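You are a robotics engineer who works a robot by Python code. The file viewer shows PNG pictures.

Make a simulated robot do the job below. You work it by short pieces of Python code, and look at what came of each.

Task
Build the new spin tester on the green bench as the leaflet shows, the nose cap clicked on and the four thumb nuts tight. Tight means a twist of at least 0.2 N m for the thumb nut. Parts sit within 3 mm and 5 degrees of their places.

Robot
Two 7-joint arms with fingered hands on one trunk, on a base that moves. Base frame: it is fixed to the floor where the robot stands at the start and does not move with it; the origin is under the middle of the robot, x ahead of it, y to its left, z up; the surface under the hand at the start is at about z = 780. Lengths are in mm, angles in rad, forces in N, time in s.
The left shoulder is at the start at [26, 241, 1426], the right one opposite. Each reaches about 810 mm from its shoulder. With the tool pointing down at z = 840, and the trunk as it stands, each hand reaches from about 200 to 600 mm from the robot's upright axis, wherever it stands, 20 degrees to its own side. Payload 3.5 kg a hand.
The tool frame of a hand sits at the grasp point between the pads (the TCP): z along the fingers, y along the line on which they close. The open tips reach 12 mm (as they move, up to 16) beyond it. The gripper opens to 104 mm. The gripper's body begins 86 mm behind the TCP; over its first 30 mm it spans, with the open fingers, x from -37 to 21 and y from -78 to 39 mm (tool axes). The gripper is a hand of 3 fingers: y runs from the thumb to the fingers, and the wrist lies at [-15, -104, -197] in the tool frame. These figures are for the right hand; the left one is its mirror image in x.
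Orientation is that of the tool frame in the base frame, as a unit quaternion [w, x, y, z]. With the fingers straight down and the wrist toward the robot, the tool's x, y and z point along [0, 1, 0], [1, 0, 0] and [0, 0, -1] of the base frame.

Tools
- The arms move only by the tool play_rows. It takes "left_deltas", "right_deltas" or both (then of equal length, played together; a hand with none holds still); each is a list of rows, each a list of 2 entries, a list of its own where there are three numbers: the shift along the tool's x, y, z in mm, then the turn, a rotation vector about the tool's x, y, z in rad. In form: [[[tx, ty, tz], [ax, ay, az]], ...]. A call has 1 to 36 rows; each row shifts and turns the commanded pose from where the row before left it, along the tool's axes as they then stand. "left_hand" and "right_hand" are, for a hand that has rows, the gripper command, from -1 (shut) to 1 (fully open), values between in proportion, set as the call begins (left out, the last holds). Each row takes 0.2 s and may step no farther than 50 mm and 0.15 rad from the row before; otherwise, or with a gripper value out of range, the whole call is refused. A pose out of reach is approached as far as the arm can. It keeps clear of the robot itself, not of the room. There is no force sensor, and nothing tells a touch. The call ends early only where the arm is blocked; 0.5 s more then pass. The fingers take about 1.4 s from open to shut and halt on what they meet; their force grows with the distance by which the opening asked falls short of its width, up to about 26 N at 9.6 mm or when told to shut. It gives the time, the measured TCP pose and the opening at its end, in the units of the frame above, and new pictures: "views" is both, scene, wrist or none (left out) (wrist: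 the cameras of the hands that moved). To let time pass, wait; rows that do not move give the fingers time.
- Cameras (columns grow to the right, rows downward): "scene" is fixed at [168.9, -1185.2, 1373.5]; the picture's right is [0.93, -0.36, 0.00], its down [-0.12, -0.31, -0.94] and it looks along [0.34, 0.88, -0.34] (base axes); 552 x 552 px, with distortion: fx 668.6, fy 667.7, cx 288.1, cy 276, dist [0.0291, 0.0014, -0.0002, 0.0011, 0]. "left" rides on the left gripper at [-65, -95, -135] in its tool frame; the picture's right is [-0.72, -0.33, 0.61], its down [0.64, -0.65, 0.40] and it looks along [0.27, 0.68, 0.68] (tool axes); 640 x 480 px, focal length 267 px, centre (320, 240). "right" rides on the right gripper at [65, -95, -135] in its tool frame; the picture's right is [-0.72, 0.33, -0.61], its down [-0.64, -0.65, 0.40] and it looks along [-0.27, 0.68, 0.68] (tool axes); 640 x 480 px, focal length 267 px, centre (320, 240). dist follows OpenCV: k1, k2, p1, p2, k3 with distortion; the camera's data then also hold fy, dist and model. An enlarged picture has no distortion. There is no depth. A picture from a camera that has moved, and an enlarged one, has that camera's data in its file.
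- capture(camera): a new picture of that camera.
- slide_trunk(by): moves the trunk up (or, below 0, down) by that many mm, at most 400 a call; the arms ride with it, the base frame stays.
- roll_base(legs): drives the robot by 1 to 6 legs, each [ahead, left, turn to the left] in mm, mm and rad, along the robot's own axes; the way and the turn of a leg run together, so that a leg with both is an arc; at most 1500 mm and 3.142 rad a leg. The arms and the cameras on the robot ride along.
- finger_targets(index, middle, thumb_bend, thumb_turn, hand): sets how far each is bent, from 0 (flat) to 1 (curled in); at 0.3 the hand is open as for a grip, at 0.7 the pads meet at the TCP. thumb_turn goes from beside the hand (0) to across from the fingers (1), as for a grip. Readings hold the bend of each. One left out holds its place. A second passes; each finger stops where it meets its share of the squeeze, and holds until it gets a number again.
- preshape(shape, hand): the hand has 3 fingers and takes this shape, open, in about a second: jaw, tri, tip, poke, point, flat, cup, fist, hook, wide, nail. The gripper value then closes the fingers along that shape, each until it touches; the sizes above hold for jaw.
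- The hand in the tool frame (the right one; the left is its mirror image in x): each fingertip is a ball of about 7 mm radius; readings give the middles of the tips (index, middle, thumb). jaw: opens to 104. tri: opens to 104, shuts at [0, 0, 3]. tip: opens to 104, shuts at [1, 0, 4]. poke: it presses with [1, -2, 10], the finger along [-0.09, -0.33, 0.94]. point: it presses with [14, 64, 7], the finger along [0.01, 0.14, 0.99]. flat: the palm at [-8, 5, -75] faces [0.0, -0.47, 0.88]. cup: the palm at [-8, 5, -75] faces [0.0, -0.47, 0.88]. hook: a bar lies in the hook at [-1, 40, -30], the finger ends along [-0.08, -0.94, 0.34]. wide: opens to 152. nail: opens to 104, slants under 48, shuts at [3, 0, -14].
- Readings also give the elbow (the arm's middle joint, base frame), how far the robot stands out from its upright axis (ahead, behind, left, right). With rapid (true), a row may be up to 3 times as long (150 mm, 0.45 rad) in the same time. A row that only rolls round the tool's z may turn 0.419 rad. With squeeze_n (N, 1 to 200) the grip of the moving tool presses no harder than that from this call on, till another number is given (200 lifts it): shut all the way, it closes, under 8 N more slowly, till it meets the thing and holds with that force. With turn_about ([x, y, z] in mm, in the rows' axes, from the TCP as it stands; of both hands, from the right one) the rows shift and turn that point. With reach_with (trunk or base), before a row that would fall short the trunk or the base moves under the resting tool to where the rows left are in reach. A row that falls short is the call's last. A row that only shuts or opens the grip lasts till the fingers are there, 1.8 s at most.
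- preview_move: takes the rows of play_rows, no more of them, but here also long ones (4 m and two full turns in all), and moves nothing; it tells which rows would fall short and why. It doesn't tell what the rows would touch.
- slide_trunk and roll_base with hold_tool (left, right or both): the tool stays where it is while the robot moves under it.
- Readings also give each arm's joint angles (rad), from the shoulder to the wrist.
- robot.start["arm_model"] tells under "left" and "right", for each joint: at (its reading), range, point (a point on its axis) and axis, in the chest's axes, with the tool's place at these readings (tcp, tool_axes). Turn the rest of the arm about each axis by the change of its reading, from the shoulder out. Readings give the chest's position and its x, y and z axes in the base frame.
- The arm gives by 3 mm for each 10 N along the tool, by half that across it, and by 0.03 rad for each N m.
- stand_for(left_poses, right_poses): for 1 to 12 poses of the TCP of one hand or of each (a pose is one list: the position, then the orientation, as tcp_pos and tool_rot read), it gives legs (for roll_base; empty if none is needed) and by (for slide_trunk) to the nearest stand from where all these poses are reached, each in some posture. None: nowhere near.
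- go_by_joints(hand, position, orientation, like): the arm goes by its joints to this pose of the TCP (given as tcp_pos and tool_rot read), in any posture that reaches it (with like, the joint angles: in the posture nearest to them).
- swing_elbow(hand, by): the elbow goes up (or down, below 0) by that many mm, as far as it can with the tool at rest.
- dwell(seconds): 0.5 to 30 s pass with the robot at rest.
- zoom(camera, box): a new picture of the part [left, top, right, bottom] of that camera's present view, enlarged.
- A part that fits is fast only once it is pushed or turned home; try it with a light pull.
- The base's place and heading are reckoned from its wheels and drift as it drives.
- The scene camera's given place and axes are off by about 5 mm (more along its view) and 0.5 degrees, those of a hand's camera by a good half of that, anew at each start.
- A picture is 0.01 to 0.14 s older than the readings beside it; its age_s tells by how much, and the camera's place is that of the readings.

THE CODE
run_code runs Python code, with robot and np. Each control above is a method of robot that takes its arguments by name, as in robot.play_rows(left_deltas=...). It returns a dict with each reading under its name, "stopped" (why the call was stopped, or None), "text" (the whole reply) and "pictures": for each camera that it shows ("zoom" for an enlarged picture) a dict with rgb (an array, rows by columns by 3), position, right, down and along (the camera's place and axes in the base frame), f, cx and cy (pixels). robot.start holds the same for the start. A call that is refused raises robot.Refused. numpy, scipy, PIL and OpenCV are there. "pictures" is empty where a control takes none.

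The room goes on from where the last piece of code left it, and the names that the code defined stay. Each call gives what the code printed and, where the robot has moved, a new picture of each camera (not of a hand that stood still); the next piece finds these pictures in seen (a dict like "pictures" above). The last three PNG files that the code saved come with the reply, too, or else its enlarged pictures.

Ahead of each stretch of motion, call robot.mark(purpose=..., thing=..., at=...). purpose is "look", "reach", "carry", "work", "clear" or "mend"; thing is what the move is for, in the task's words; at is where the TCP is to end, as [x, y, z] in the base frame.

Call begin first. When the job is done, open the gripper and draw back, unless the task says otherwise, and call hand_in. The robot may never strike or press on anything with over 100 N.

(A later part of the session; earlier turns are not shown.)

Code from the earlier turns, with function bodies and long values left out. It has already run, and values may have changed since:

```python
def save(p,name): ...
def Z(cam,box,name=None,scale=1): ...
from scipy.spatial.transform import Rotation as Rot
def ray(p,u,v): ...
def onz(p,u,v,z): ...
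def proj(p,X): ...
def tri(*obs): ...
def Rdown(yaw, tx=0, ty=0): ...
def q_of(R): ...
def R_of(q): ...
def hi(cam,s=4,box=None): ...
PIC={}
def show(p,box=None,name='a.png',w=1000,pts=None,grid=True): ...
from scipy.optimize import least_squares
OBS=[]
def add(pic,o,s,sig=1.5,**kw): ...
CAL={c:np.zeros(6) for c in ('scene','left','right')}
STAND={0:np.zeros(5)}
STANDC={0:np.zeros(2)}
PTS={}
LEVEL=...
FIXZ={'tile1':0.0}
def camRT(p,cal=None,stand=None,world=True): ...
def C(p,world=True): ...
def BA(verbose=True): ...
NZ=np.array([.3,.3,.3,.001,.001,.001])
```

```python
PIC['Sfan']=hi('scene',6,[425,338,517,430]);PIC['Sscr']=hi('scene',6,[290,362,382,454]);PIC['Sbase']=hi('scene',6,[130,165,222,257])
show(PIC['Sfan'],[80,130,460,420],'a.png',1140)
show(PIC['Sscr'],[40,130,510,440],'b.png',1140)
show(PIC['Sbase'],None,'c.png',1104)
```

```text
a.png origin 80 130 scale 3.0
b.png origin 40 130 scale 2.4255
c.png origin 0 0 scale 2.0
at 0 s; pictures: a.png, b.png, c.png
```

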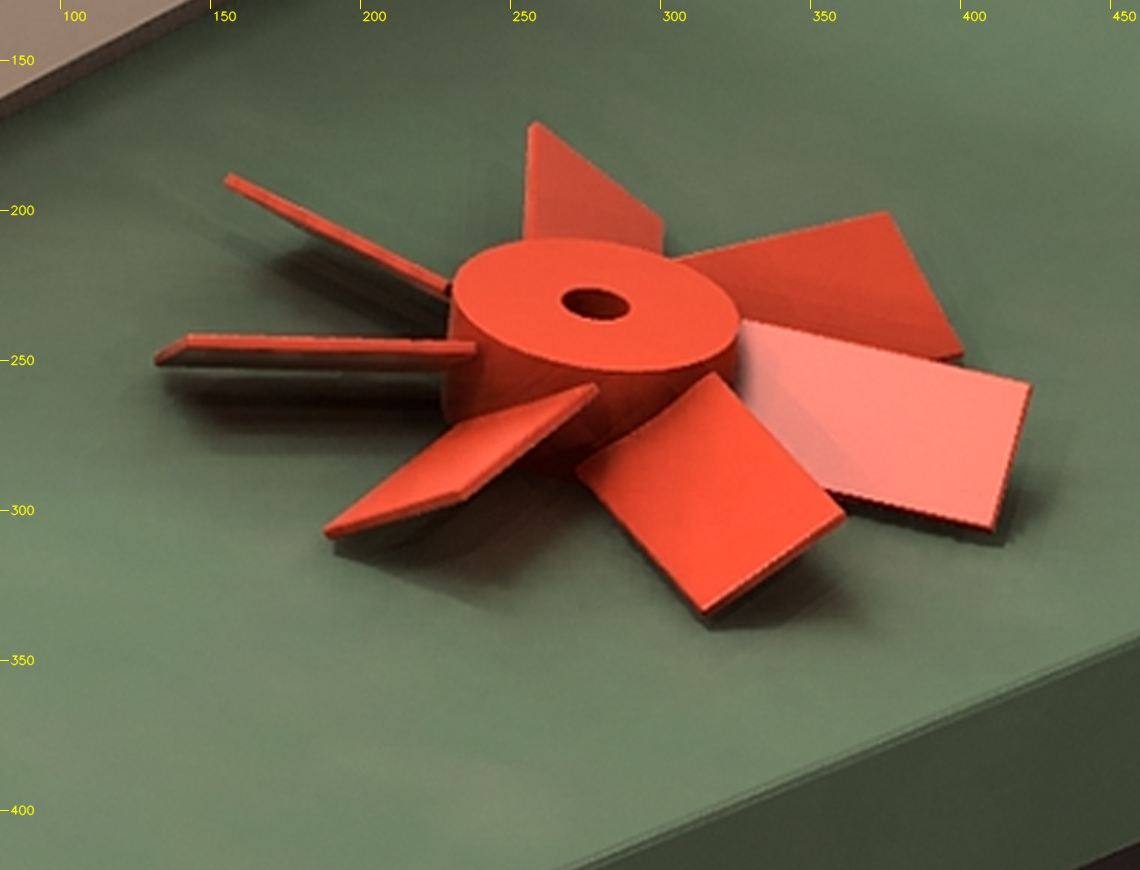

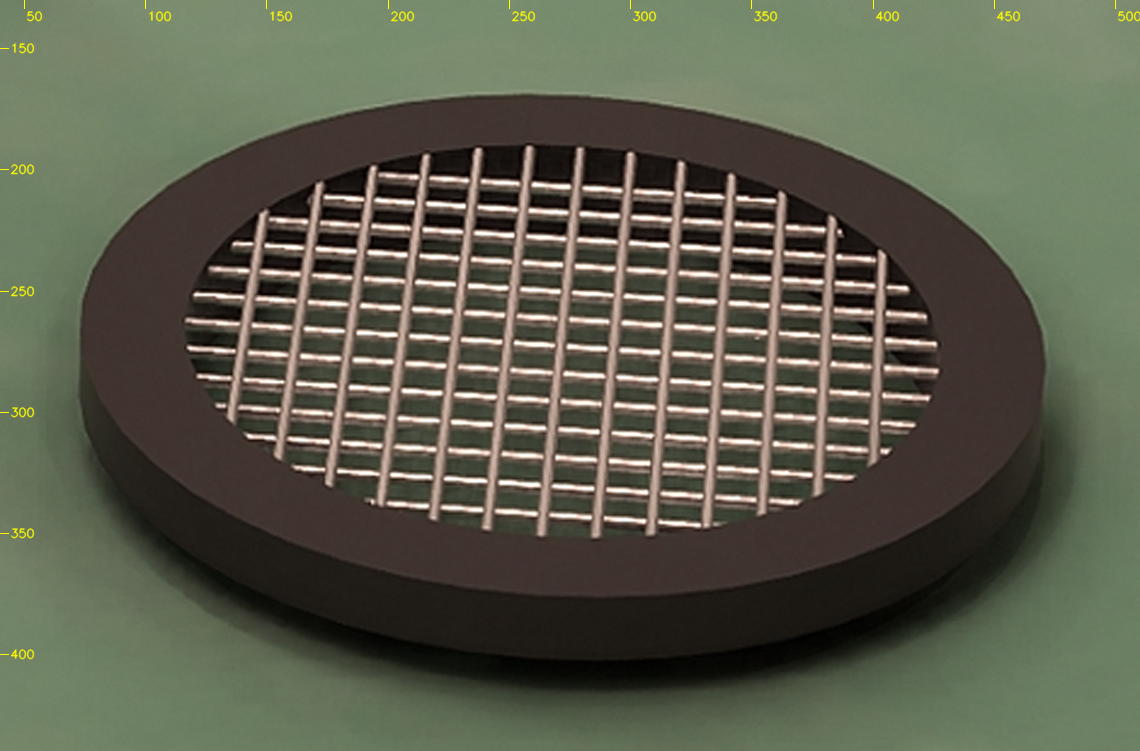

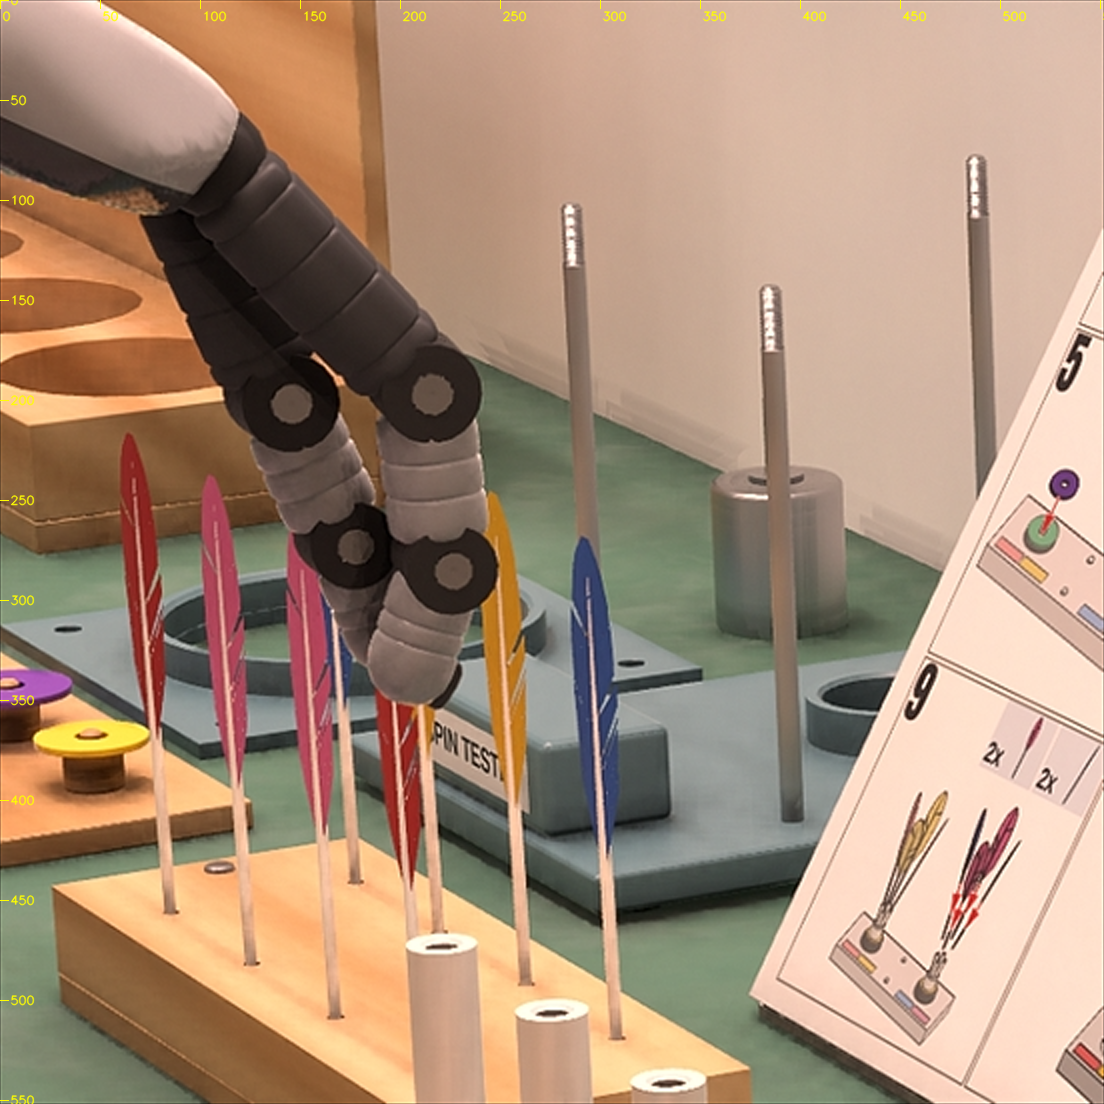

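```python
ZT=781.4
def cv(o,s,pts): return np.array(o)+(np.array(pts,float)+.5)/s
p=C('Sfan')
hiC=cv((80,130),3,[(846,515),(1032,385),(888,212),(536,122),(230,174),(189,335),(461,494)])
loC=cv((80,130),3,[(706,611),(993,527),(964,353),(663,220),(np.nan,np.nan),(155,360),(325,530)])
hole=cv((80,130),3,[(595,303)])
def fanpts(x):
    cx,cy,th,Rt,w,zh,zl,zt=x;a=th+np.arange(7)*2*np.pi/7
    er=np.c_[np.cos(a),np.sin(a),0*a];et=np.c_[-np.sin(a),np.cos(a),0*a]
    c=np.array([cx,cy,ZT]);return c+Rt*er+w*et+[0,0,zh],c+Rt*er-w*et+[0,0,zl],c+[0,0,zt]
def f(x):
    H,L,c=fanpts(x);r=np.r_[(proj(p,H)-hiC).ravel(),(proj(p,L)-loC).ravel(),proj(p,c)-hole[0],(x[6]-2.0)*5];return np.nan_to_num(r)
s=least_squares(f,[860,-310,-1.8,40,7,12,1,13]);FAN=s.x;print('fan',s.x,np.degrees(s.x[2]),np.abs(s.fun).max())
def circfit(p,pts,z):
    X=np.array([onz(p,u,v,z)[:2] for u,v in pts]);A=np.c_[2*X,np.ones(len(X))];c=np.linalg.lstsq(A,(X**2).sum(1),rcond=None)[0]
    r=np.sqrt(c[2]+c[0]**2+c[1]**2);return c[:2],2*r,np.abs(np.linalg.norm(X-c[:2],axis=1)-r).max()
print('hub',circfit(p,cv((80,130),3,[(453,288),(740,320),(570,238),(620,371)]),ZT+FAN[7]),'hole',circfit(p,cv((80,130),3,[(561,300),(630,306),(592,287),(598,320)]),ZT+FAN[7]))
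p=C('Sscr')
for z in (792,795):print('screen',circfit(p,cv((40,130),2.4255,[(80,330),(530,94),(1046,365),(590,597),(200,170),(900,530)]),z))
for z in (784,785,787):print('screen low',circfit(p,cv((40,130),2.4255,[(590,660),(300,612),(900,595),(1035,450)]),z))
p=C('S0')
for z in (851,855,859,863):print('duct top',z,circfit(p,cv((600,700),1.2727,[(687,695),(1062,680),(875,618),(870,754)]),z))
print('duct ctr',(PTS['dFL']+PTS['dBR'])/2)
print('honey',circfit(p,cv((600,700),1.2727,[(35,446),(307,427),(170,394),(170,478)]),797),onz(p,*cv((600,700),1.2727,[(168,403)])[0],812),circfit(p,cv((600,700),1.2727,[(170,522),(60,505),(290,493)]),ZT))
print('tube bot',circfit(p,cv((0,0),.4529,[(627,772),(770,769),(698,737),(698,805)]),ZT))
for z in (960,980,990):print('tube top',z,circfit(p,cv((0,0),.4529,[(596,514),(799,510),(698,480),(698,547)]),z))
p=C('Sbase')
def Pb(u,v,z): return onz(p,*cv((0,0),2,[(u,v)])[0],z)
print('base corner bottom',Pb(598,921,ZT),'top',Pb(598,888,ZT+10),Pb(598,888,ZT+12),Pb(598,888,ZT+14))
for zb in (793,795):
  print('rod FR foot',Pb(792,820,zb))
for z in (925,930,935):print(z,Pb(770,287,z),Pb(571,205,z),Pb(976,157,z))
print('motor',Pb(782,623,ZT),Pb(776,482,ZT+42),Pb(710,490,ZT+42),Pb(843,482,ZT+42))
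print('topplate holes',Pb(68,629,ZT+5),Pb(631,663,ZT+5),Pb(200,743,ZT+5),Pb(703,668,ZT+5))
print('socket',Pb(808,700,805),Pb(870,700,805))
print('feather feet',Pb(171,912,815),Pb(617,1038,815),Pb(355,882,815),'tops',Pb(128,434,930),Pb(583,537,930))
print('cap',tri((C('R0'),*cv((0,0),.7,[(91,495)])[0]),(C('L0'),*cv((900,0),.8235,[(550,856)])[0]),(C('S0'),*cv((600,700),1.2727,[(331,614)])[0])))
```

```text
fan [ 866.28 -305.48   -1.76   41.72    6.74   11.46    2.     12.92] -100.89262281584544 1.2890110714127445
hub (array([ 866.14, -305.63]), np.float64(27.906366375936503), np.float64(0.0029746069625691263)) hole (array([ 866.13, -305.55]), np.float64(6.873374186989608), np.float64(0.07286022538132952))
screen (array([ 594.23, -311.14]), np.float64(109.02786664151813), np.float64(0.7989836040772147))
screen (array([ 592.02, -315.68]), np.float64(108.46347931274632), np.float64(0.7948476319103861))
screen low (array([ 593.61, -310.15]), np.float64(110.82682819200969), np.float64(0.05610184150069131))
screen low (array([ 592.88, -311.64]), np.float64(110.63819881018709), np.float64(0.05600635509712504))
screen low (array([ 591.43, -314.63]), np.float64(110.26094004655859), np.float64(0.05581538228217653))
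duct top 851 (array([502.07,  95.07]), np.float64(102.89114049976715), np.float64(0.14483459160372547))
duct top 855 (array([499.5 ,  85.21]), np.float64(102.10048739161303), np.float64(0.143721629511667))
duct top 859 (array([496.93,  75.36]), np.float64(101.30983428345361), np.float64(0.14260866737009792))
duct top 863 (array([494.36,  65.5 ]), np.float64(100.51918117529972), np.float64(0.1414957051630239))
duct ctr [495.08  69.93 785.47]
honey (array([370.13, 540.88]), np.float64(92.48864521555151), np.float64(0.19716745334527275)) [368.58 530.82 812.  ] (array([370.64, 537.07]), np.float64(86.68020366676826), np.float64(4.9666937229631e-12))
tube bot (array([ 517.57, -137.43]), np.float64(97.29221502511476), np.float64(0.01182234520749148))
tube top 960 (array([ 526.06, -116.  ]), np.float64(131.39653300837955), np.float64(1.2621596776422024))
tube top 980 (array([ 508.63, -168.08]), np.float64(125.01089159092614), np.float64(1.2008209271642016))
tube top 990 (array([ 499.92, -194.12]), np.float64(121.81807088219473), np.float64(1.1701515519817818))
base corner bottom [565.88 739.46 781.4 ] top [565.38 734.97 791.4 ] [564.01 728.34 793.4 ] [562.64 721.71 795.4 ]
rod FR foot [624.62 772.95 793.  ]
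rod FR foot [623.03 766.17 795.  ]
925 [632.81 807.67 925.  ] [606.8  925.13 925.  ] [725.76 951.24 925.  ]
930 [627.6  785.33 930.  ] [601.88 901.48 930.  ] [719.51 927.29 930.  ]
935 [622.39 762.98 935.  ] [596.96 877.82 935.  ] [713.25 903.34 935.  ]
motor [ 679.78 1011.69  781.4 ] [ 679.26 1009.56  823.4 ] [ 659.41 1006.57  823.4 ] [ 697.2  1003.12  823.4 ]
topplate holes [ 484.04 1055.01  786.4 ] [625.4  964.56 786.4 ] [498.11 922.41 786.4 ] [643.04 952.49 786.4 ]
socket [646.63 842.93 805.  ] [662.12 837.33 805.  ]
feather feet [449.28 671.82 815.  ] [527.23 538.   815.  ] [495.23 681.78 815.  ] tops [448.19 679.55 930.  ] [526.99 546.47 930.  ]
cap (array([388.97, 330.01, 802.29]), [0.4, 1.1, 0.7])
at 0 s; pictures: none, as the robot has not moved
```

```python
from scipy.spatial.transform import Slerp
TH=np.arctan2(-(PTS['w1']-PTS['w4'])[0],(PTS['w1']-PTS['w4'])[1]);print('bench angle',np.degrees(TH))
def Rz(a): return Rot.from_euler('z',a).as_matrix()
def B(u,v,z=0): return Rz(TH)@np.array([u,v,z],float)
def toB(X): return np.array(X,float)@Rz(TH)
ST=dict(robot.start)
def upd(r):
    for k,v in r.items():
        if k!='pictures': ST[k]=v
    if r.get('stopped'): print('STOPPED:',r['stopped'])
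    return r
def pose(h): return np.array(ST[h+'_tcp_pos'],float),R_of(ST[h+'_tool_rot'])
def chest(): return np.array(ST['chest position'],float),np.array(ST['chest axes'],float).T
AM=robot.start['arm_model']
def rod(a,t):
    K=np.array([[0,-a[2],a[1]],[a[2],0,-a[0]],[-a[1],a[0],0]]);return np.eye(3)+np.sin(t)*K+(1-np.cos(t))*K@K
for h in AM:
    m=AM[h];m['A']=np.array([np.array(a)/np.linalg.norm(a) for a in m['axis']]);m['P']=np.array(m['point']);m['lo'],m['hi']=np.array(m['range']).T
def FK(h,q,ch=None):
    m=AM[h];c,Rc=ch or chest();R=Rc.copy();t=c.copy();pts=[];ax=[]
    for i in range(7):
        pts.append(R@m['P'][i]+t);ax.append(R@m['A'][i])
        Ri=rod(m['A'][i],q[i]-m['at'][i]);t=t+R@(m['P'][i]-Ri@m['P'][i]);R=R@Ri
    return R@np.array(m['tcp'])+t,R@np.array(m['tool_axes']).T,np.array(pts),np.array(ax)
def IK(h,p,R,q0,ch=None,n=60):
    m=AM[h];q=np.array(q0,float)
    for it in range(n):
        pp,RR,pts,ax=FK(h,q,ch)
        e=np.r_[(p-pp)/200,Rot.from_matrix(R@RR.T).as_rotvec()]
        if np.abs(e).max()<5e-4:break
        J=np.r_[np.cross(ax,pp-pts).T/200,ax.T];e2=e*min(1,.4/np.linalg.norm(e))
        w=np.ones(7)
        for _ in range(3):
            Jw=J*w;dq=w*(Jw.T@np.linalg.solve(Jw@Jw.T+1e-3*np.eye(6),e2))
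            bad=((q+dq<m['lo']+.03)|(q+dq>m['hi']-.03))&(w>0)
            if not bad.any():break
            w[bad]=0
        q=np.clip(q+dq,m['lo']+.03,m['hi']-.03)
    return q,np.linalg.norm(e[:3])*200,np.linalg.norm(e[3:])
for h in AM:
    p_,R_,pts,ax=FK(h,ST[h+'_joint angles']);print(h,p_-pose(h)[0],pts[3],ST[h+'_elbow'],pose(h)[1].T@(pts[5]-pose(h)[0]),pose(h)[1].T@ax[6])
# hand outline (right) from the scene mosaic
p=C('S0');pr,Rr=pose('right')
def hb(u,v,x=-8):
    o,d=ray(p,*cv((0,0),.4529,[(u,v)])[0]);o=Rr.T@(o-pr);d=Rr.T@d;return (o+d*(x-o[0])/d[0]).round(0)
for n,(u,v,x) in dict(midtip=(445,348,-11),dip=(450,326,-18),pip=(448,292,-18),mcp=(403,237,-11),palm_top=(340,178,-8),palm_low=(330,232,-8),thbase=(303,235,0),thmid=(293,285,0),thip=(281,333,-7),thtip=(270,360,0),flangeF=(295,145,-8),flangeB=(208,185,-8),wristF=(243,50,-15),wristTop=(205,3,-15),elbow=(91,292,-300)).items():print(n,hb(u,v,x))
```

```text
bench angle 12.568252531934029
left [-2.25  0.14  0.2 ] [ -98.49  440.42 1233.67] [-96.3, 436.4, 1233.7] [  15.25 -106.57 -197.53] [-0.  -0.6 -0.8]
right [-2.54  2.26 -0.44] [ 130.18 -188.95 1146.67] [131.5, -191.6, 1147.3] [ -12.92 -106.77 -196.93] [0.  0.6 0.8]
midtip [-11.  57.   1.]
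dip [-18.  60. -16.]
pip [-18.  60. -40.]
mcp [-11.  32. -79.]
palm_top [  -8.   -6. -121.]
palm_low [ -8. -16. -85.]
thbase [  0. -33. -83.]
thmid [  0. -42. -49.]
thip [ -7. -54. -18.]
thtip [  0. -62.   2.]
flangeF [  -8.  -34. -145.]
flangeB [  -8.  -91. -121.]
wristF [ -15.  -62. -207.]
wristTop [ -15.  -83. -237.]
elbow [-300. -171. -120.]
at 0 s; pictures: none, as the robot has not moved
```

```python
CUR=0  # present stand index
def W2R(X,s=None):
    s=CUR if s is None else s;c=np.r_[STANDC[s],0];d=STAND[s];return (np.array(X,float)-c-np.r_[d[:2],0])@Rz(d[2])+c
def R2W(X,s=None):
    s=CUR if s is None else s;c=np.r_[STANDC[s],0];d=STAND[s];return (np.array(X,float)-c)@Rz(d[2]).T+c+np.r_[d[:2],0]
def Rb(deg,tx=0,ty=0): return Rdown(TH+np.radians(deg),np.radians(tx),np.radians(ty))
def path(p0,R0,wps,v=40,w=0.11,rnd=25,nmin=2,ease=2.0):
    """waypoints [(p,R)] -> poses, corners rounded, eased at both ends"""
    P=[np.array(p0,float)]+[np.array(a[0],float) for a in wps];Rs=[R0]
    for a in wps: Rs.append(Rs[-1] if a[1] is None else a[1])
    vs=[(a[2] if len(a)>2 else v) for a in wps]
    T=[0]
    for i in range(len(wps)):
        T.append(T[-1]+max(np.linalg.norm(P[i+1]-P[i])/vs[i],Rot.from_matrix(Rs[i].T@Rs[i+1]).magnitude()/w,1e-3))
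    T=np.array(T);P=np.array(P);sl=Slerp(T,Rot.from_matrix(Rs))
    e=min(ease,T[-1]);tot=T[-1]+e;n=max(nmin,int(np.ceil(tot)));t=np.arange(1,n+1)*tot/n
    s=np.where(t<e,t*t/(2*e+1e-9),np.where(t>tot-e,T[-1]-(tot-t)**2/(2*e+1e-9),t-e/2));s=np.clip(s,0,T[-1]);s[-1]=T[-1]
    out=[]
    for x in s:
        hw=min(rnd/v,x,T[-1]-x);xs=x+np.linspace(-hw,hw,7)
        out.append((np.array([np.interp(xs,T,P[:,k]).mean() for k in range(3)]),sl(x).as_matrix()))
    return out
def torows(p0,R0,poses):
    rows=[];p,R=p0,R0
    for pp,RR in poses:
        rows.append([(R.T@(pp-p)).round(3).tolist(),Rot.from_matrix(R.T@RR).as_rotvec().round(6).tolist()]);p,R=pp,RR
    return rows
def resample(poses,p0,R0,n):
    if len(poses)==n:return poses
    P=np.array([p0]+[a[0] for a in poses]);T=np.linspace(0,1,len(P));sl=Slerp(T,Rot.from_matrix([R0]+[a[1] for a in poses]))
    return [(np.array([np.interp(x,T,P[:,k]) for k in range(3)]),sl(x).as_matrix()) for x in np.linspace(0,1,n+1)[1:]]
# ---- clearance model (bench coordinates)
ENV={}
def cyl(n,X,r,z0,z1): ENV[n]=('c',toB(np.r_[X[:2],0])[:2],r,z0,z1)
def box(n,c,half,R=np.eye(3)): ENV[n]=('b',np.array(c,float),np.array(half,float),R)
box('table',[663,660,766.4],[287,1205,15])
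box('wall',[1000,600,1200],[50,2000,1200])
def leaf(n,a,b,top):
    a,b,top=toB(a),toB(b),toB(top);ex=(b-a);L=np.linalg.norm(ex);ex/=L;ey=top-a;ey-=ex*(ey@ex);H=np.linalg.norm(ey);ey/=H
    box(n,a+ex*L/2+ey*H/2,[L/2,H/2,3],np.c_[ex,ey,np.cross(ex,ey)])
p=C('S0');leaf('leafS',PTS['lBL'],onz(p,*cv((0,0),.4529,[(1097,793)])[0],785.7),PTS['lTR']);leaf('leafK',PTS['kBR'],onz(p,*cv((0,0),.4529,[(522,430)])[0],786),PTS['kTR'])
cyl('tube',[517.6,-137.4],65,781,970);cyl('duct',[495,70],51,781,861);cyl('honey',[370,540],46,781,812);cyl('screen',[594,-311],55,781,792)
for n in ('w1','w2','w3','w4','b1','b2','b3','b4'):cyl(n,PTS[n],7.2,787,PTS[n][2])
for n in ('nutA','nutB','nutC','nutD'):cyl(n,PTS[n],13,787,802)
cyl('cap',[389,330],9.5,787,804)
box('feathers',[612,485,857],[32,90,76]);box('speed',[880,1350,920],[90,300,140]);box('cans',[640,1450,900],[50,200,130])
TC=np.array([670.,843,0])
RODS={'FR':(-60,-60),'FL':(-60,60),'BL':(60,60),'BR':(60,-60)}
for n,d in RODS.items():cyl('rod'+n,TC+B(*d),3,790,934)
cyl('motor',[680,1012],20,781,850)
def sd(e,X):
    if e[0]=='c':
        d=np.c_[np.linalg.norm(X[:,:2]-e[1],axis=1)-e[2],np.maximum(e[3]-X[:,2],X[:,2]-e[4])]
    else: d=np.abs((X-e[1])@e[3])-e[2]
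    return np.linalg.norm(np.maximum(d,0),axis=1)+np.minimum(d.max(1),0)
def seg(a,b,r0,r1,n): 
    t=np.linspace(0,1,n)[:,None];return np.c_[np.array(a)*(1-t)+np.array(b)*t,r0*(1-t)+r1*t]
def handS(h,wd=104):
    k=np.clip(wd/104,0,1.5);y=wd/2+7;S=[];N=[]
    pip=np.array([0,42+18*k,-32-8*k]);dip=np.array([0,22+38*k,-12-4*k])
    for x in (6,-11):
        o=np.array([x,0,0]);S+=[seg(o+[0,32,-79],o+pip,10,9,6),seg(o+pip,o+dip,9,8,4),seg(o+dip,o+[0,y,4],8,7,4)]
    S+=[seg([0,-33,-83],[0,-28-14*k,-49],17,12,5),seg([0,-28-14*k,-49],[0,-18-36*k,-18],12,9,5),seg([0,-18-36*k,-18],[0,-y,3],9,7,4)]
    N+=['finger']*sum(len(s) for s in S)
    for nm,s in (('palm',seg([-5,15,-88],[-8,-30,-115],22,29,5)),('palm',seg([-8,-63,-133],[-15,-104,-197],36,50,5)),('cam',seg([30,-85,-140],[65,-95,-135],18,22,3))): S.append(s);N+=[nm]*len(s)
    S=np.vstack(S)
    if h=='left':S[:,0]*=-1
    return S,N
def clear(h,poses,wd=104,q0=None,ch=None,skip=(),arm=True,top=4,s=None):
    q=np.array(ST[h+'_joint angles'] if q0 is None else q0);S,N=handS(h,wd);best={};worst=0
    for i,(p,R) in enumerate(poses):
        X=S[:,:3]@R.T+p;r=S[:,3];NN=N
        if arm:
            q,e1,e2=IK(h,p,R,q,ch);worst=max(worst,e1);_,_,pts,_=FK(h,q,ch)
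            A=np.vstack([seg(pts[1],pts[3],60,62,6),seg(pts[3],pts[5],62,48,7)]);X=np.vstack([X,A[:,:3]]);r=np.r_[r,A[:,3]];NN=N+['arm']*len(A)
        Xb=toB(R2W(X,s))
        for n,e in ENV.items():
            if n in skip:continue
            d=sd(e,Xb)-r;j=d.argmin()
            if n not in best or d[j]<best[n][0]:best[n]=(d[j],NN[j],i)
    o=sorted(best.items(),key=lambda a:a[1][0])[:top]
    print(h,'clear:',[(n,round(float(b[0])),b[1],b[2]) for n,b in o],('ikerr %.1f'%worst,'q',q.round(2).tolist(),'elbow',toB(R2W(pts[3],s)).round().tolist()) if arm else '')
    return q
def plan(h,wps,**kw):
    p0,R0=pose(h);return path(p0,R0,wps,**kw)
def info(h):
    p,R=pose(h);rv=Rot.from_matrix(Rdown(TH).T@R).as_euler('ZXY',degrees=True)
    print(h,'t',ST['clock'],'tcp',p,'benchW',toB(R2W(p)).round(1),'yaw/tilt',(rv*[-1,1,1]).round(2),'w',ST[h+'_width'],'q',ST[h+'_joint angles'],'elbowB',toB(R2W(ST[h+'_elbow'])).round(),'tips',ST[h+'_fingertips'])
def play(right=None,left=None,gr=None,gl=None,**kw):
    a={};L={h:x for h,x in (('right',right),('left',left)) if x is not None};n=max(len(x) for x in L.values())
    for h,x in L.items(): a[h+'_deltas']=torows(*pose(h),resample(x,*pose(h),n))
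    if gr is not None:a['right_hand']=float(gr)
    if gl is not None:a['left_hand']=float(gl)
    for i in range(0,n,36):
        r=upd(robot.play_rows(**{k:(v[i:i+36] if k.endswith('deltas') else v) for k,v in a.items()},**kw))
        if r.get('stopped'):break
    for h,x in L.items():
        p,R=pose(h);print(h,'err',(p-x[-1][0]).round(1),np.degrees(Rot.from_matrix(R@x[-1][1].T).as_rotvec()).round(2));info(h)
    return r
def preview(h,poses):
    r=robot.preview_move(**{h+'_deltas':torows(*pose(h),poses)[:36]});print(r['text'].split('\n')[0][:400])
def G(wd): return float(np.clip(wd/52-1,-1,1))
def legto(x,y,hd,frm=None):
    x0,y0,h0=frm or ST['robot x, y, heading'];d=hd-h0;k=np.sinc(d/2/np.pi);v=Rz(-(h0+d/2))[:2,:2]@np.array([x-x0,y-y0])/k
    return [float(v[0]),float(v[1]),float(d)]
def drive(*stands,**kw):
    """stands: (u,v,deg) in true bench coordinates"""
    global CUR
    legs=[];frm=None
    for u,v,deg in stands:
        X=W2R(B(u,v));t=[X[0],X[1],TH+np.radians(deg)-STAND[CUR][2]];legs.append(legto(*t,frm));frm=t
    r=upd(robot.roll_base(legs=legs,**kw));new=max(STAND)+1;c=np.array(ST['robot x, y, heading'][:2])
    STAND[new]=np.r_[(R2W(np.r_[c,0])[:2]-c),STAND[CUR][2]];STANDC[new]=c;CUR=new
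    print('legs',np.round(legs,2).tolist(),'at',ST['robot x, y, heading'],toB(np.r_[c,0]),'stand',CUR,'chest',ST['chest position'],ST['stands out']);return r
def snap(name,cam,s=4,box=None):
    P=hi(cam,s,box);P['stand']=CUR
    if cam!='scene':P['tcp']=pose(cam);P['tips']=np.array(ST[cam+'_fingertips'])
    PIC[name]=P;return P
print({k:np.round(v[1]) for k,v in ENV.items() if k.startswith('leaf')},toB(PTS['tabC']),toB(np.r_[FAN[:2],0]))
robot.mark(purpose='reach',thing='fan',at=[866,-315,790])
drive((120,-280,0));info('right');info('left')
```

```text
{'leafS': array([ 716., -207.,  915.]), 'leafK': array([783., 297., 915.])} [ 376.36 -544.19  780.42] [ 779.05 -486.66    0.  ]
legs [[151.69, -266.87, 0.22]] at [174.8, -249.9, 0.212] [ 116.23 -281.95    0.  ] stand 1 chest [183.1, -249.8, 1427.1] [416.0, 240.0, 512.0, 300.0]
right t 3.1 tcp [ 496.2 -113.  1041. ] benchW [ 459.7 -218.3 1041. ] yaw/tilt [-0.64  0.    0.  ] w 103.5 q [0.41, -0.045, -1.164, 1.796, -0.253, -1.731, 1.11] elbowB [ 268. -487. 1155.] tips [[6.4, 58.5, 2.6], [-11.1, 59.5, 4.3], [0.1, -59.4, 2.0]]
left t 3.1 tcp [ 372.7  148.6 1002. ] benchW [ 396.1   63.9 1002. ] yaw/tilt [-0.64  0.    0.  ] w 103.5 q [-0.677, 0.703, 0.159, 2.276, 0.386, -0.925, 0.421] elbowB [  26.  157. 1233.] tips [[-6.1, 57.7, 3.2], [11.4, 59.2, 4.8], [0.8, -58.6, 1.9]]
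at 3 s; pictures: scene, right, left
```

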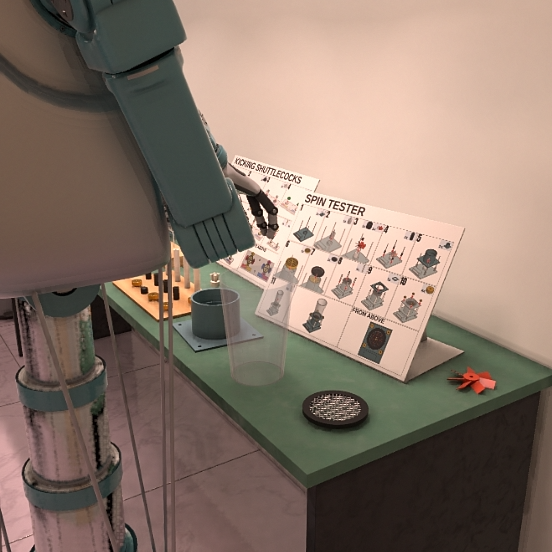

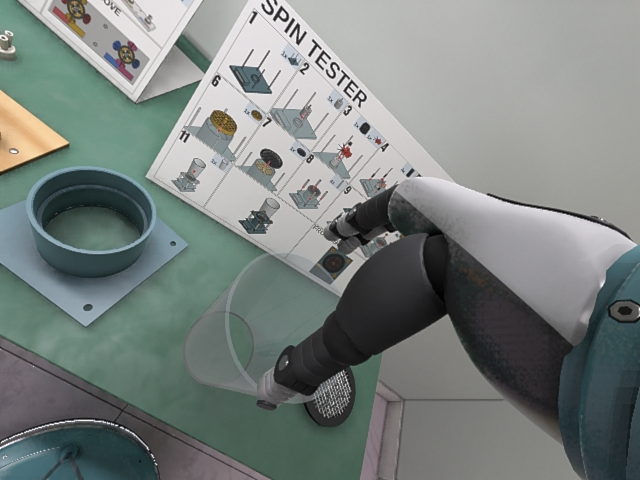

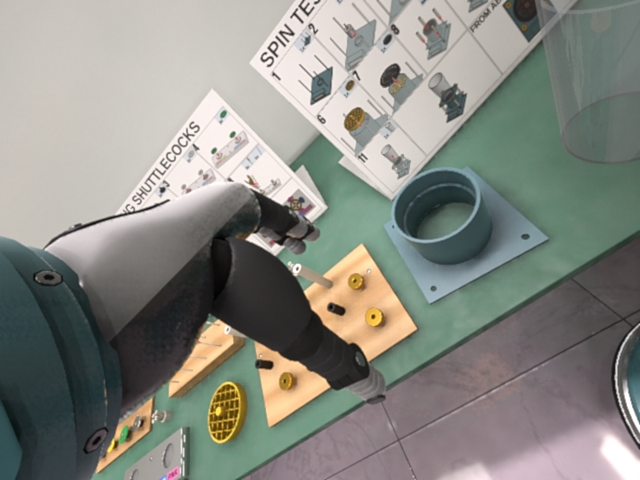

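```python
Sx=dict(seen['scene']);Sx['cam']='scene';Sx=C(Sx)
def onv(p,u,v,vv):
    o,d=ray(p,u,v);o=toB(o);d=toB(d);return (o+d*(vv-o[1])/d[1]).round()
for n,(u,v) in dict(bottom=(50,297),front=(165,240),front2=(160,200),frontlow=(130,276),rodtop=(172,290),rodmid=(173,450),rod2=(160,290),col=(112,450)).items():print(n,onv(Sx,u,v,-282),onv(Sx,u,v,-380))
snap('R1','right',3,[0,0,427,480]);snap('L1','left',3,[213,0,640,480])
show(PIC['R1'],None,'a.png',1300);show(PIC['L1'],None,'b.png',1300)
```

```text
bottom [ 115. -282. 1023.] [  93. -380. 1060.]
front [ 292. -282. 1078.] [ 251. -380. 1109.]
front2 [ 288. -282. 1141.] [ 247. -380. 1165.]
frontlow [ 233. -282. 1031.] [ 198. -380. 1068.]
rodtop [ 299. -282.  995.] [ 257. -380. 1035.]
rodmid [ 285. -282.  707.] [ 244. -380.  778.]
rod2 [ 279. -282.  999.] [ 239. -380. 1039.]
col [ 181. -282.  746.] [ 152. -380.  813.]
a.png origin 0 0 scale 0.6771
b.png origin 0 0 scale 0.6771
at 3 s; pictures: a.png, b.png
```

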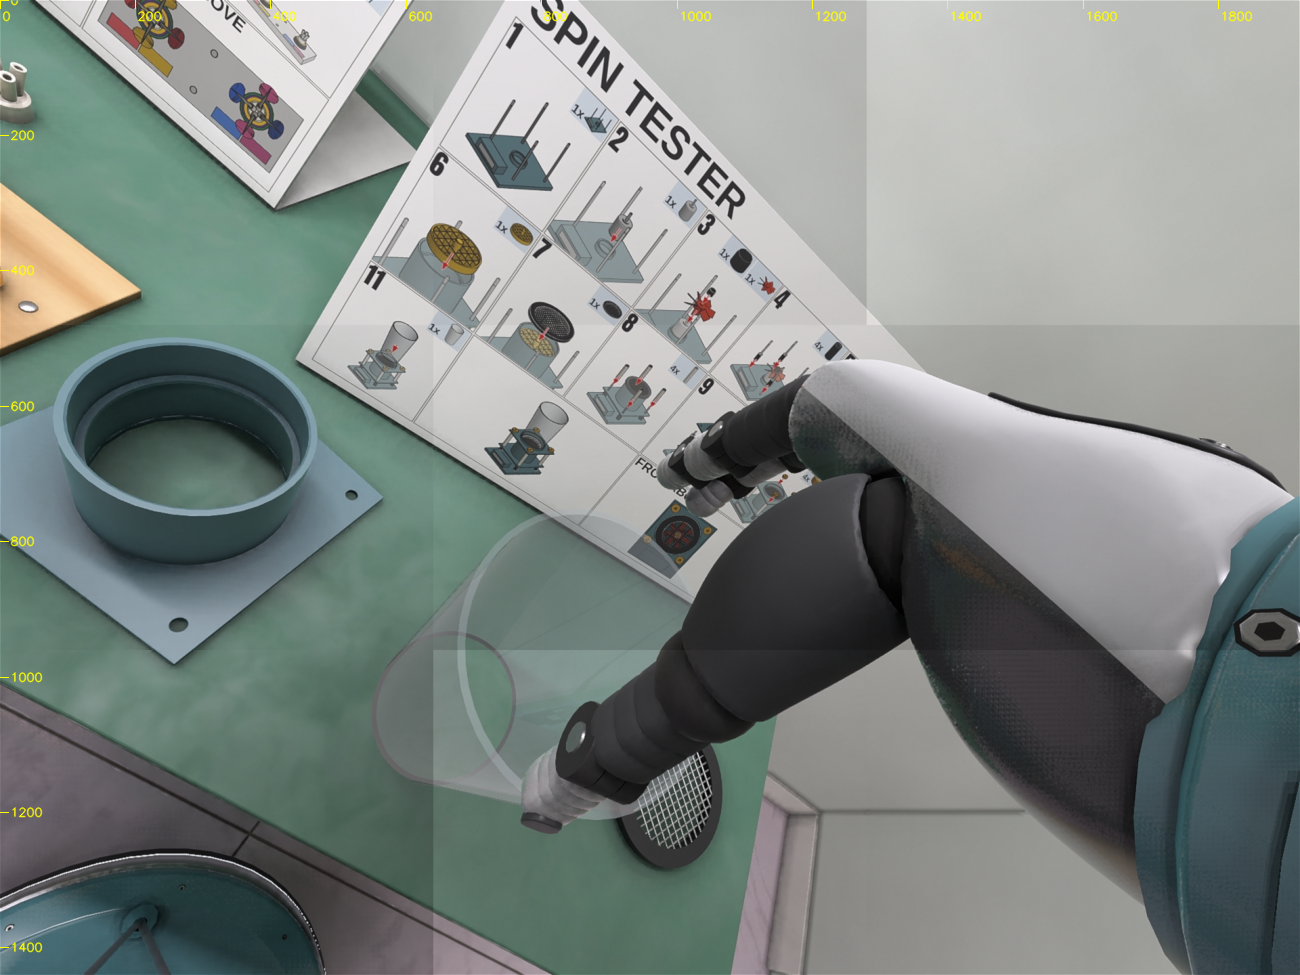

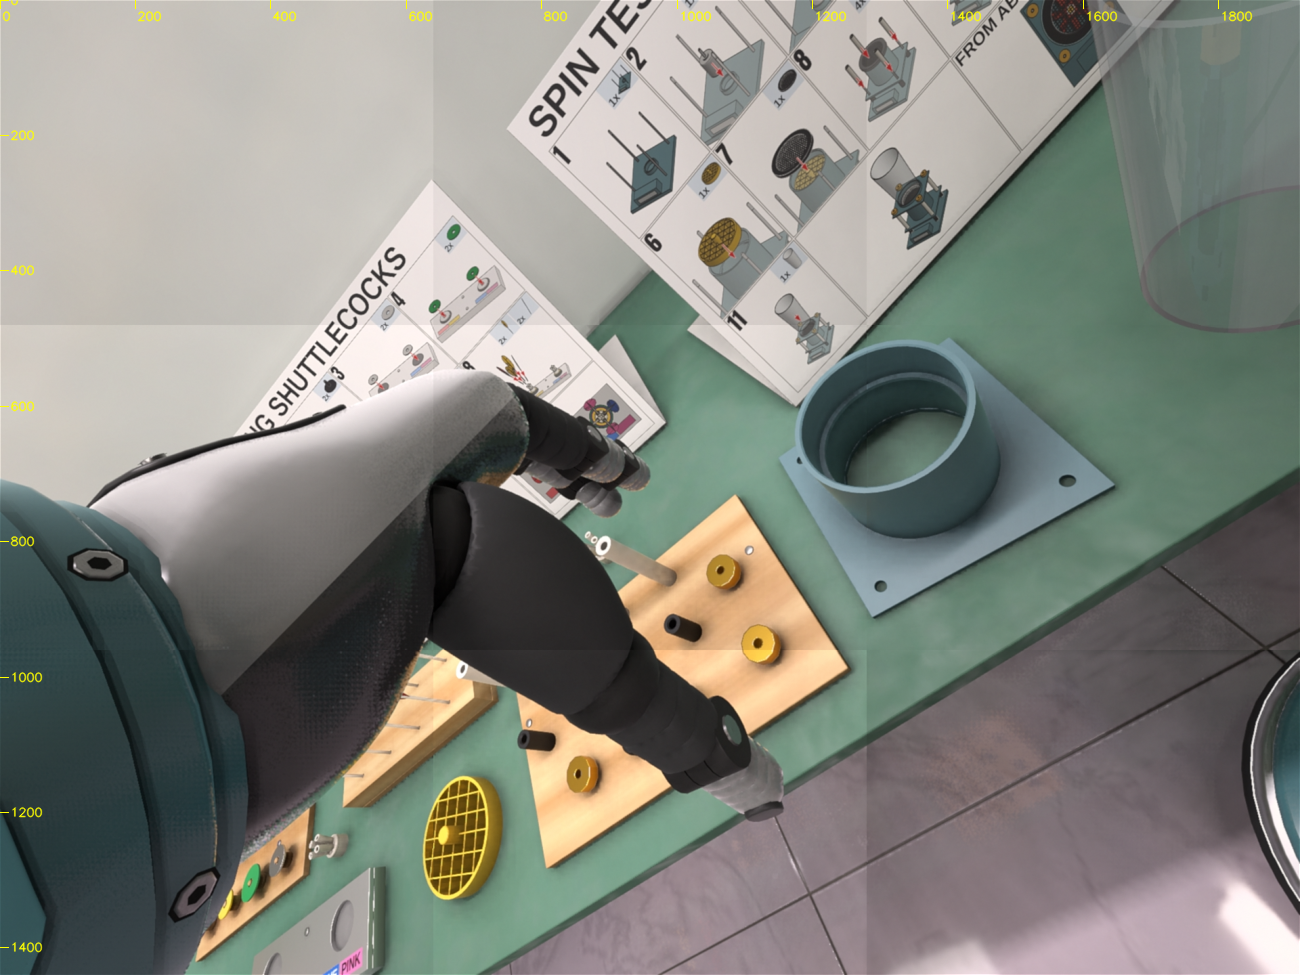

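```python
add('R1',(0,0),.6771,dFR=(178,624),dBR=(351,495),scr1=(28,306),bdBR=(140,293),lBL=(297,360),kBR=(277,207))
add('L1',(0,0),.6771,dFR=(1067,480),dFL=(880,586),scr1=(749,550),bdBR=(736,495),bdFR=(849,667),bdFL=(548,866),nutA=(758,643),nutD=(721,570),nutC=(578,774),w4=(604,546),b4=(673,623),b1=(525,740),lBL=(795,404),kBR=(665,422),kTR=(432,180),tile1=(1266,649))
BA()
print({n:PTS[n].round(1).tolist() for n in ('nutA','w4','b4','dFL','bdFR')})
wl=[(W2R(B(540,20,1040)),Rb(0))];wr=[(W2R(B(600,-500,1020)),Rb(6))]
pl=plan('left',wl);pr=plan('right',wr)
clear('left',pl);clear('right',pr);preview('left',pl);preview('right',pr)
```

```text
scene [-0.88  3.87 -2.77] [-0.08  0.07 -0.3 ]
left [-0.43 -1.37 -4.18] [-0.13 -0.    0.03]
right [-2.42 -0.97  1.91] [ 0.04 -0.12  0.1 ]
stand 1 [-0.27 -0.9 ] 0.43
L0 rms 0.9 [] ('nz', [-0.03, -0.05, -0.08], [-0.01, 0.02, 0.02])
L1 rms 1.2 [('lBL', [1.6, 2.6])] ('nz', [0.01, 0.03, 0.14], [0.02, -0.01, -0.02])
R0 rms 0.8 [] ('nz', [0.04, 0.06, -0.03], [0.02, -0.01, -0.02])
R1 rms 1.3 [] ('nz', [-0.01, -0.03, -0.01], [-0.01, 0.01, 0.02])
S0 rms 0.8 [] 
{'nutA': [419.8, 209.9, 801.2], 'w4': [505.9, 275.9, 871.0], 'b4': [452.8, 265.1, 816.6], 'dFL': [429.0, 123.3, 784.4], 'bdFR': [388.1, 162.0, 786.4]}
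left clear: [('leafS', 123, 'finger', 5), ('duct', 142, 'finger', 0), ('w4', 165, 'finger', 1), ('nutA', 193, 'finger', 0)] ('ikerr 0.0', 'q', [0.04, 0.64, -0.19, 2.03, 0.39, -1.26, 0.44], 'elbow', [179.0, 132.0, 1183.0])
right clear: [('tube', 55, 'finger', 3), ('leafS', 139, 'finger', 8), ('duct', 212, 'finger', 0), ('screen', 219, 'finger', 8)] ('ikerr 0.0', 'q', [0.48, 0.66, -0.76, 1.77, 0.4, -1.14, 0.67], 'elbow', [274.0, -694.0, 1212.0])
every row is in reach
every row is in reach
at 3 s; pictures: scene
```

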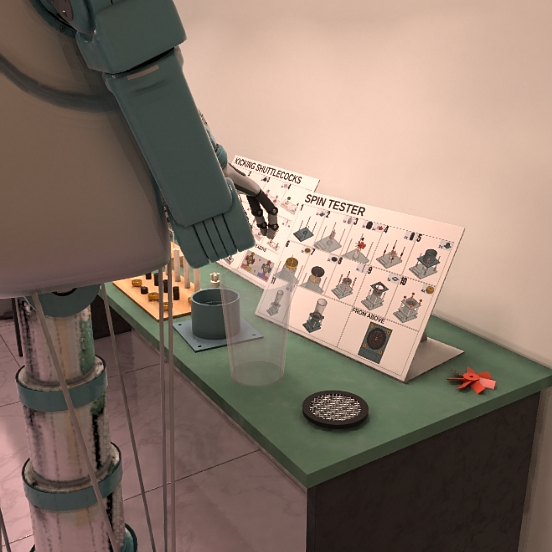

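```python
robot.mark(purpose='reach',thing='fan',at=[866,-315,790])
play(right=pr,left=pl)
upd(robot.slide_trunk(by=-250,hold_tool='both'))
print(ST['chest position'],ST['chest axes'],ST['stands out'],ST['trunk travel left (down, up)']);info('right');info('left')
```

```text
right err [-1.  -0.4 -1.3] [-0.03  0.16 -0.02]
right t 6.0 tcp [ 692.9 -360.9 1018.7] benchW [ 599.  -500.2 1018.7] yaw/tilt [5.98 0.16 0.03] w 103.5 q [0.476, 0.654, -0.747, 1.775, 0.403, -1.145, 0.663] elbowB [ 274. -691. 1209.] tips [[6.4, 58.5, 2.6], [-11.1, 59.5, 4.3], [0.1, -59.4, 2.0]]
left err [0.1 1.3 0.4] [ 0.07  0.09 -0.07]
left t 6.0 tcp [ 526.   136.6 1040.4] benchW [ 540.4   21.3 1040.4] yaw/tilt [-0.07  0.07  0.09] w 103.5 q [0.044, 0.628, -0.178, 2.028, 0.391, -1.271, 0.428] elbowB [ 181.  129. 1179.] tips [[-6.1, 57.7, 3.2], [11.4, 59.2, 4.8], [0.8, -58.6, 1.9]]
[230.8, -238.8, 1177.9] [[0.9669, 0.2058, -0.1508], [-0.2082, 0.9781, 0.0], [0.1475, 0.0314, 0.9886]] [560.0, 240.0, 545.0, 500.0] [-271.0, 483.0]
right t 10.5 tcp [ 692.6 -360.1 1020.9] benchW [ 598.8 -499.4 1020.9] yaw/tilt [5.98 0.07 0.09] w 103.5 q [1.011, 0.709, -0.518, 2.224, 0.829, -1.876, 0.757] elbowB [ 387. -711. 1037.] tips [[6.4, 58.5, 2.6], [-11.1, 59.5, 4.3], [0.1, -59.4, 2.0]]
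left t 10.5 tcp [ 525.6  136.6 1040.8] benchW [ 540.    21.3 1040.8] yaw/tilt [-0.07  0.07  0.09] w 103.5 q [0.749, 0.859, -0.056, 2.405, 0.976, -2.012, 0.707] elbowB [ 328.  185. 1031.] tips [[-6.1, 57.7, 3.2], [11.4, 59.2, 4.8], [0.8, -58.6, 1.9]]
at 10 s; pictures: scene, right, left
```

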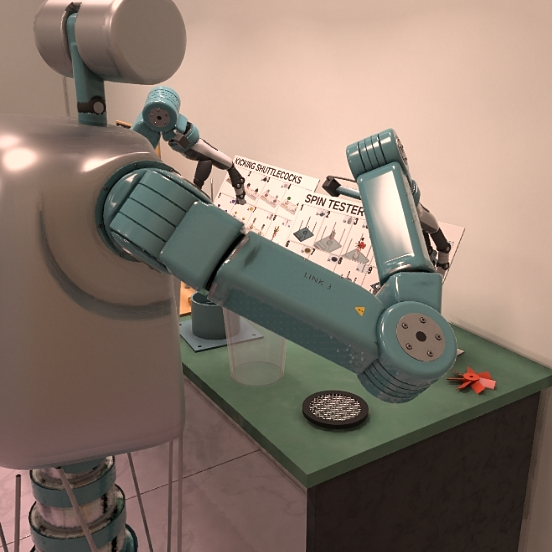

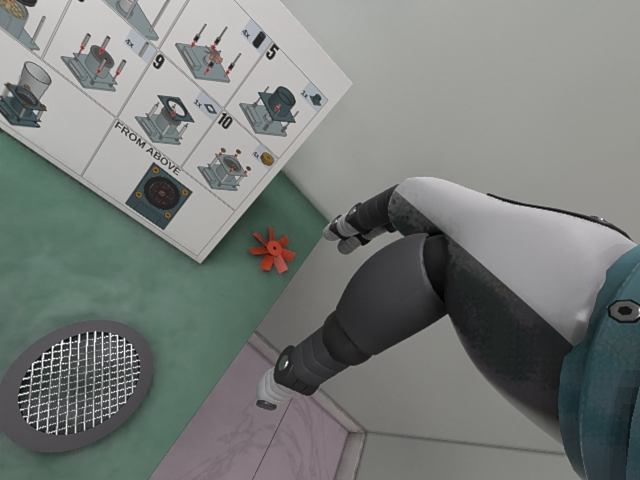

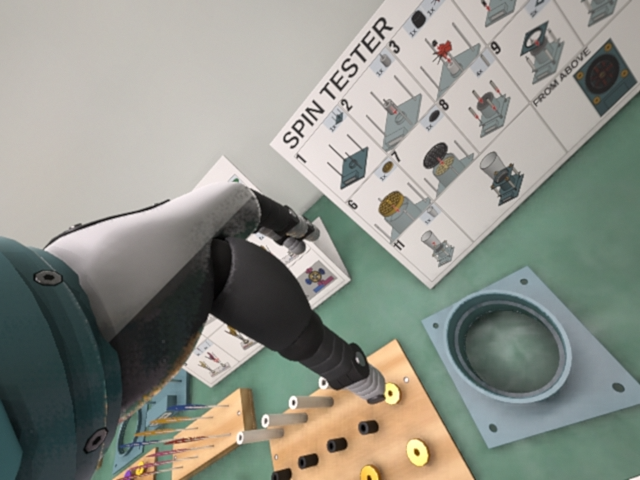

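```python
snap('R2','right',4,[0,120,320,480]);snap('R2f','right',6,[220,210,326,290]);snap('L2','left',4,[320,120,640,480])
show(PIC['R2'],None,'a.png',1200);show(PIC['R2f'],[130,60,490,420],'b.png',1080);show(PIC['L2'],None,'c.png',1200)
```

```text
a.png origin 0 0 scale 0.8333
b.png origin 130 60 scale 3.0
c.png origin 0 0 scale 0.8333
at 10 s; pictures: a.png, b.png, c.png
```

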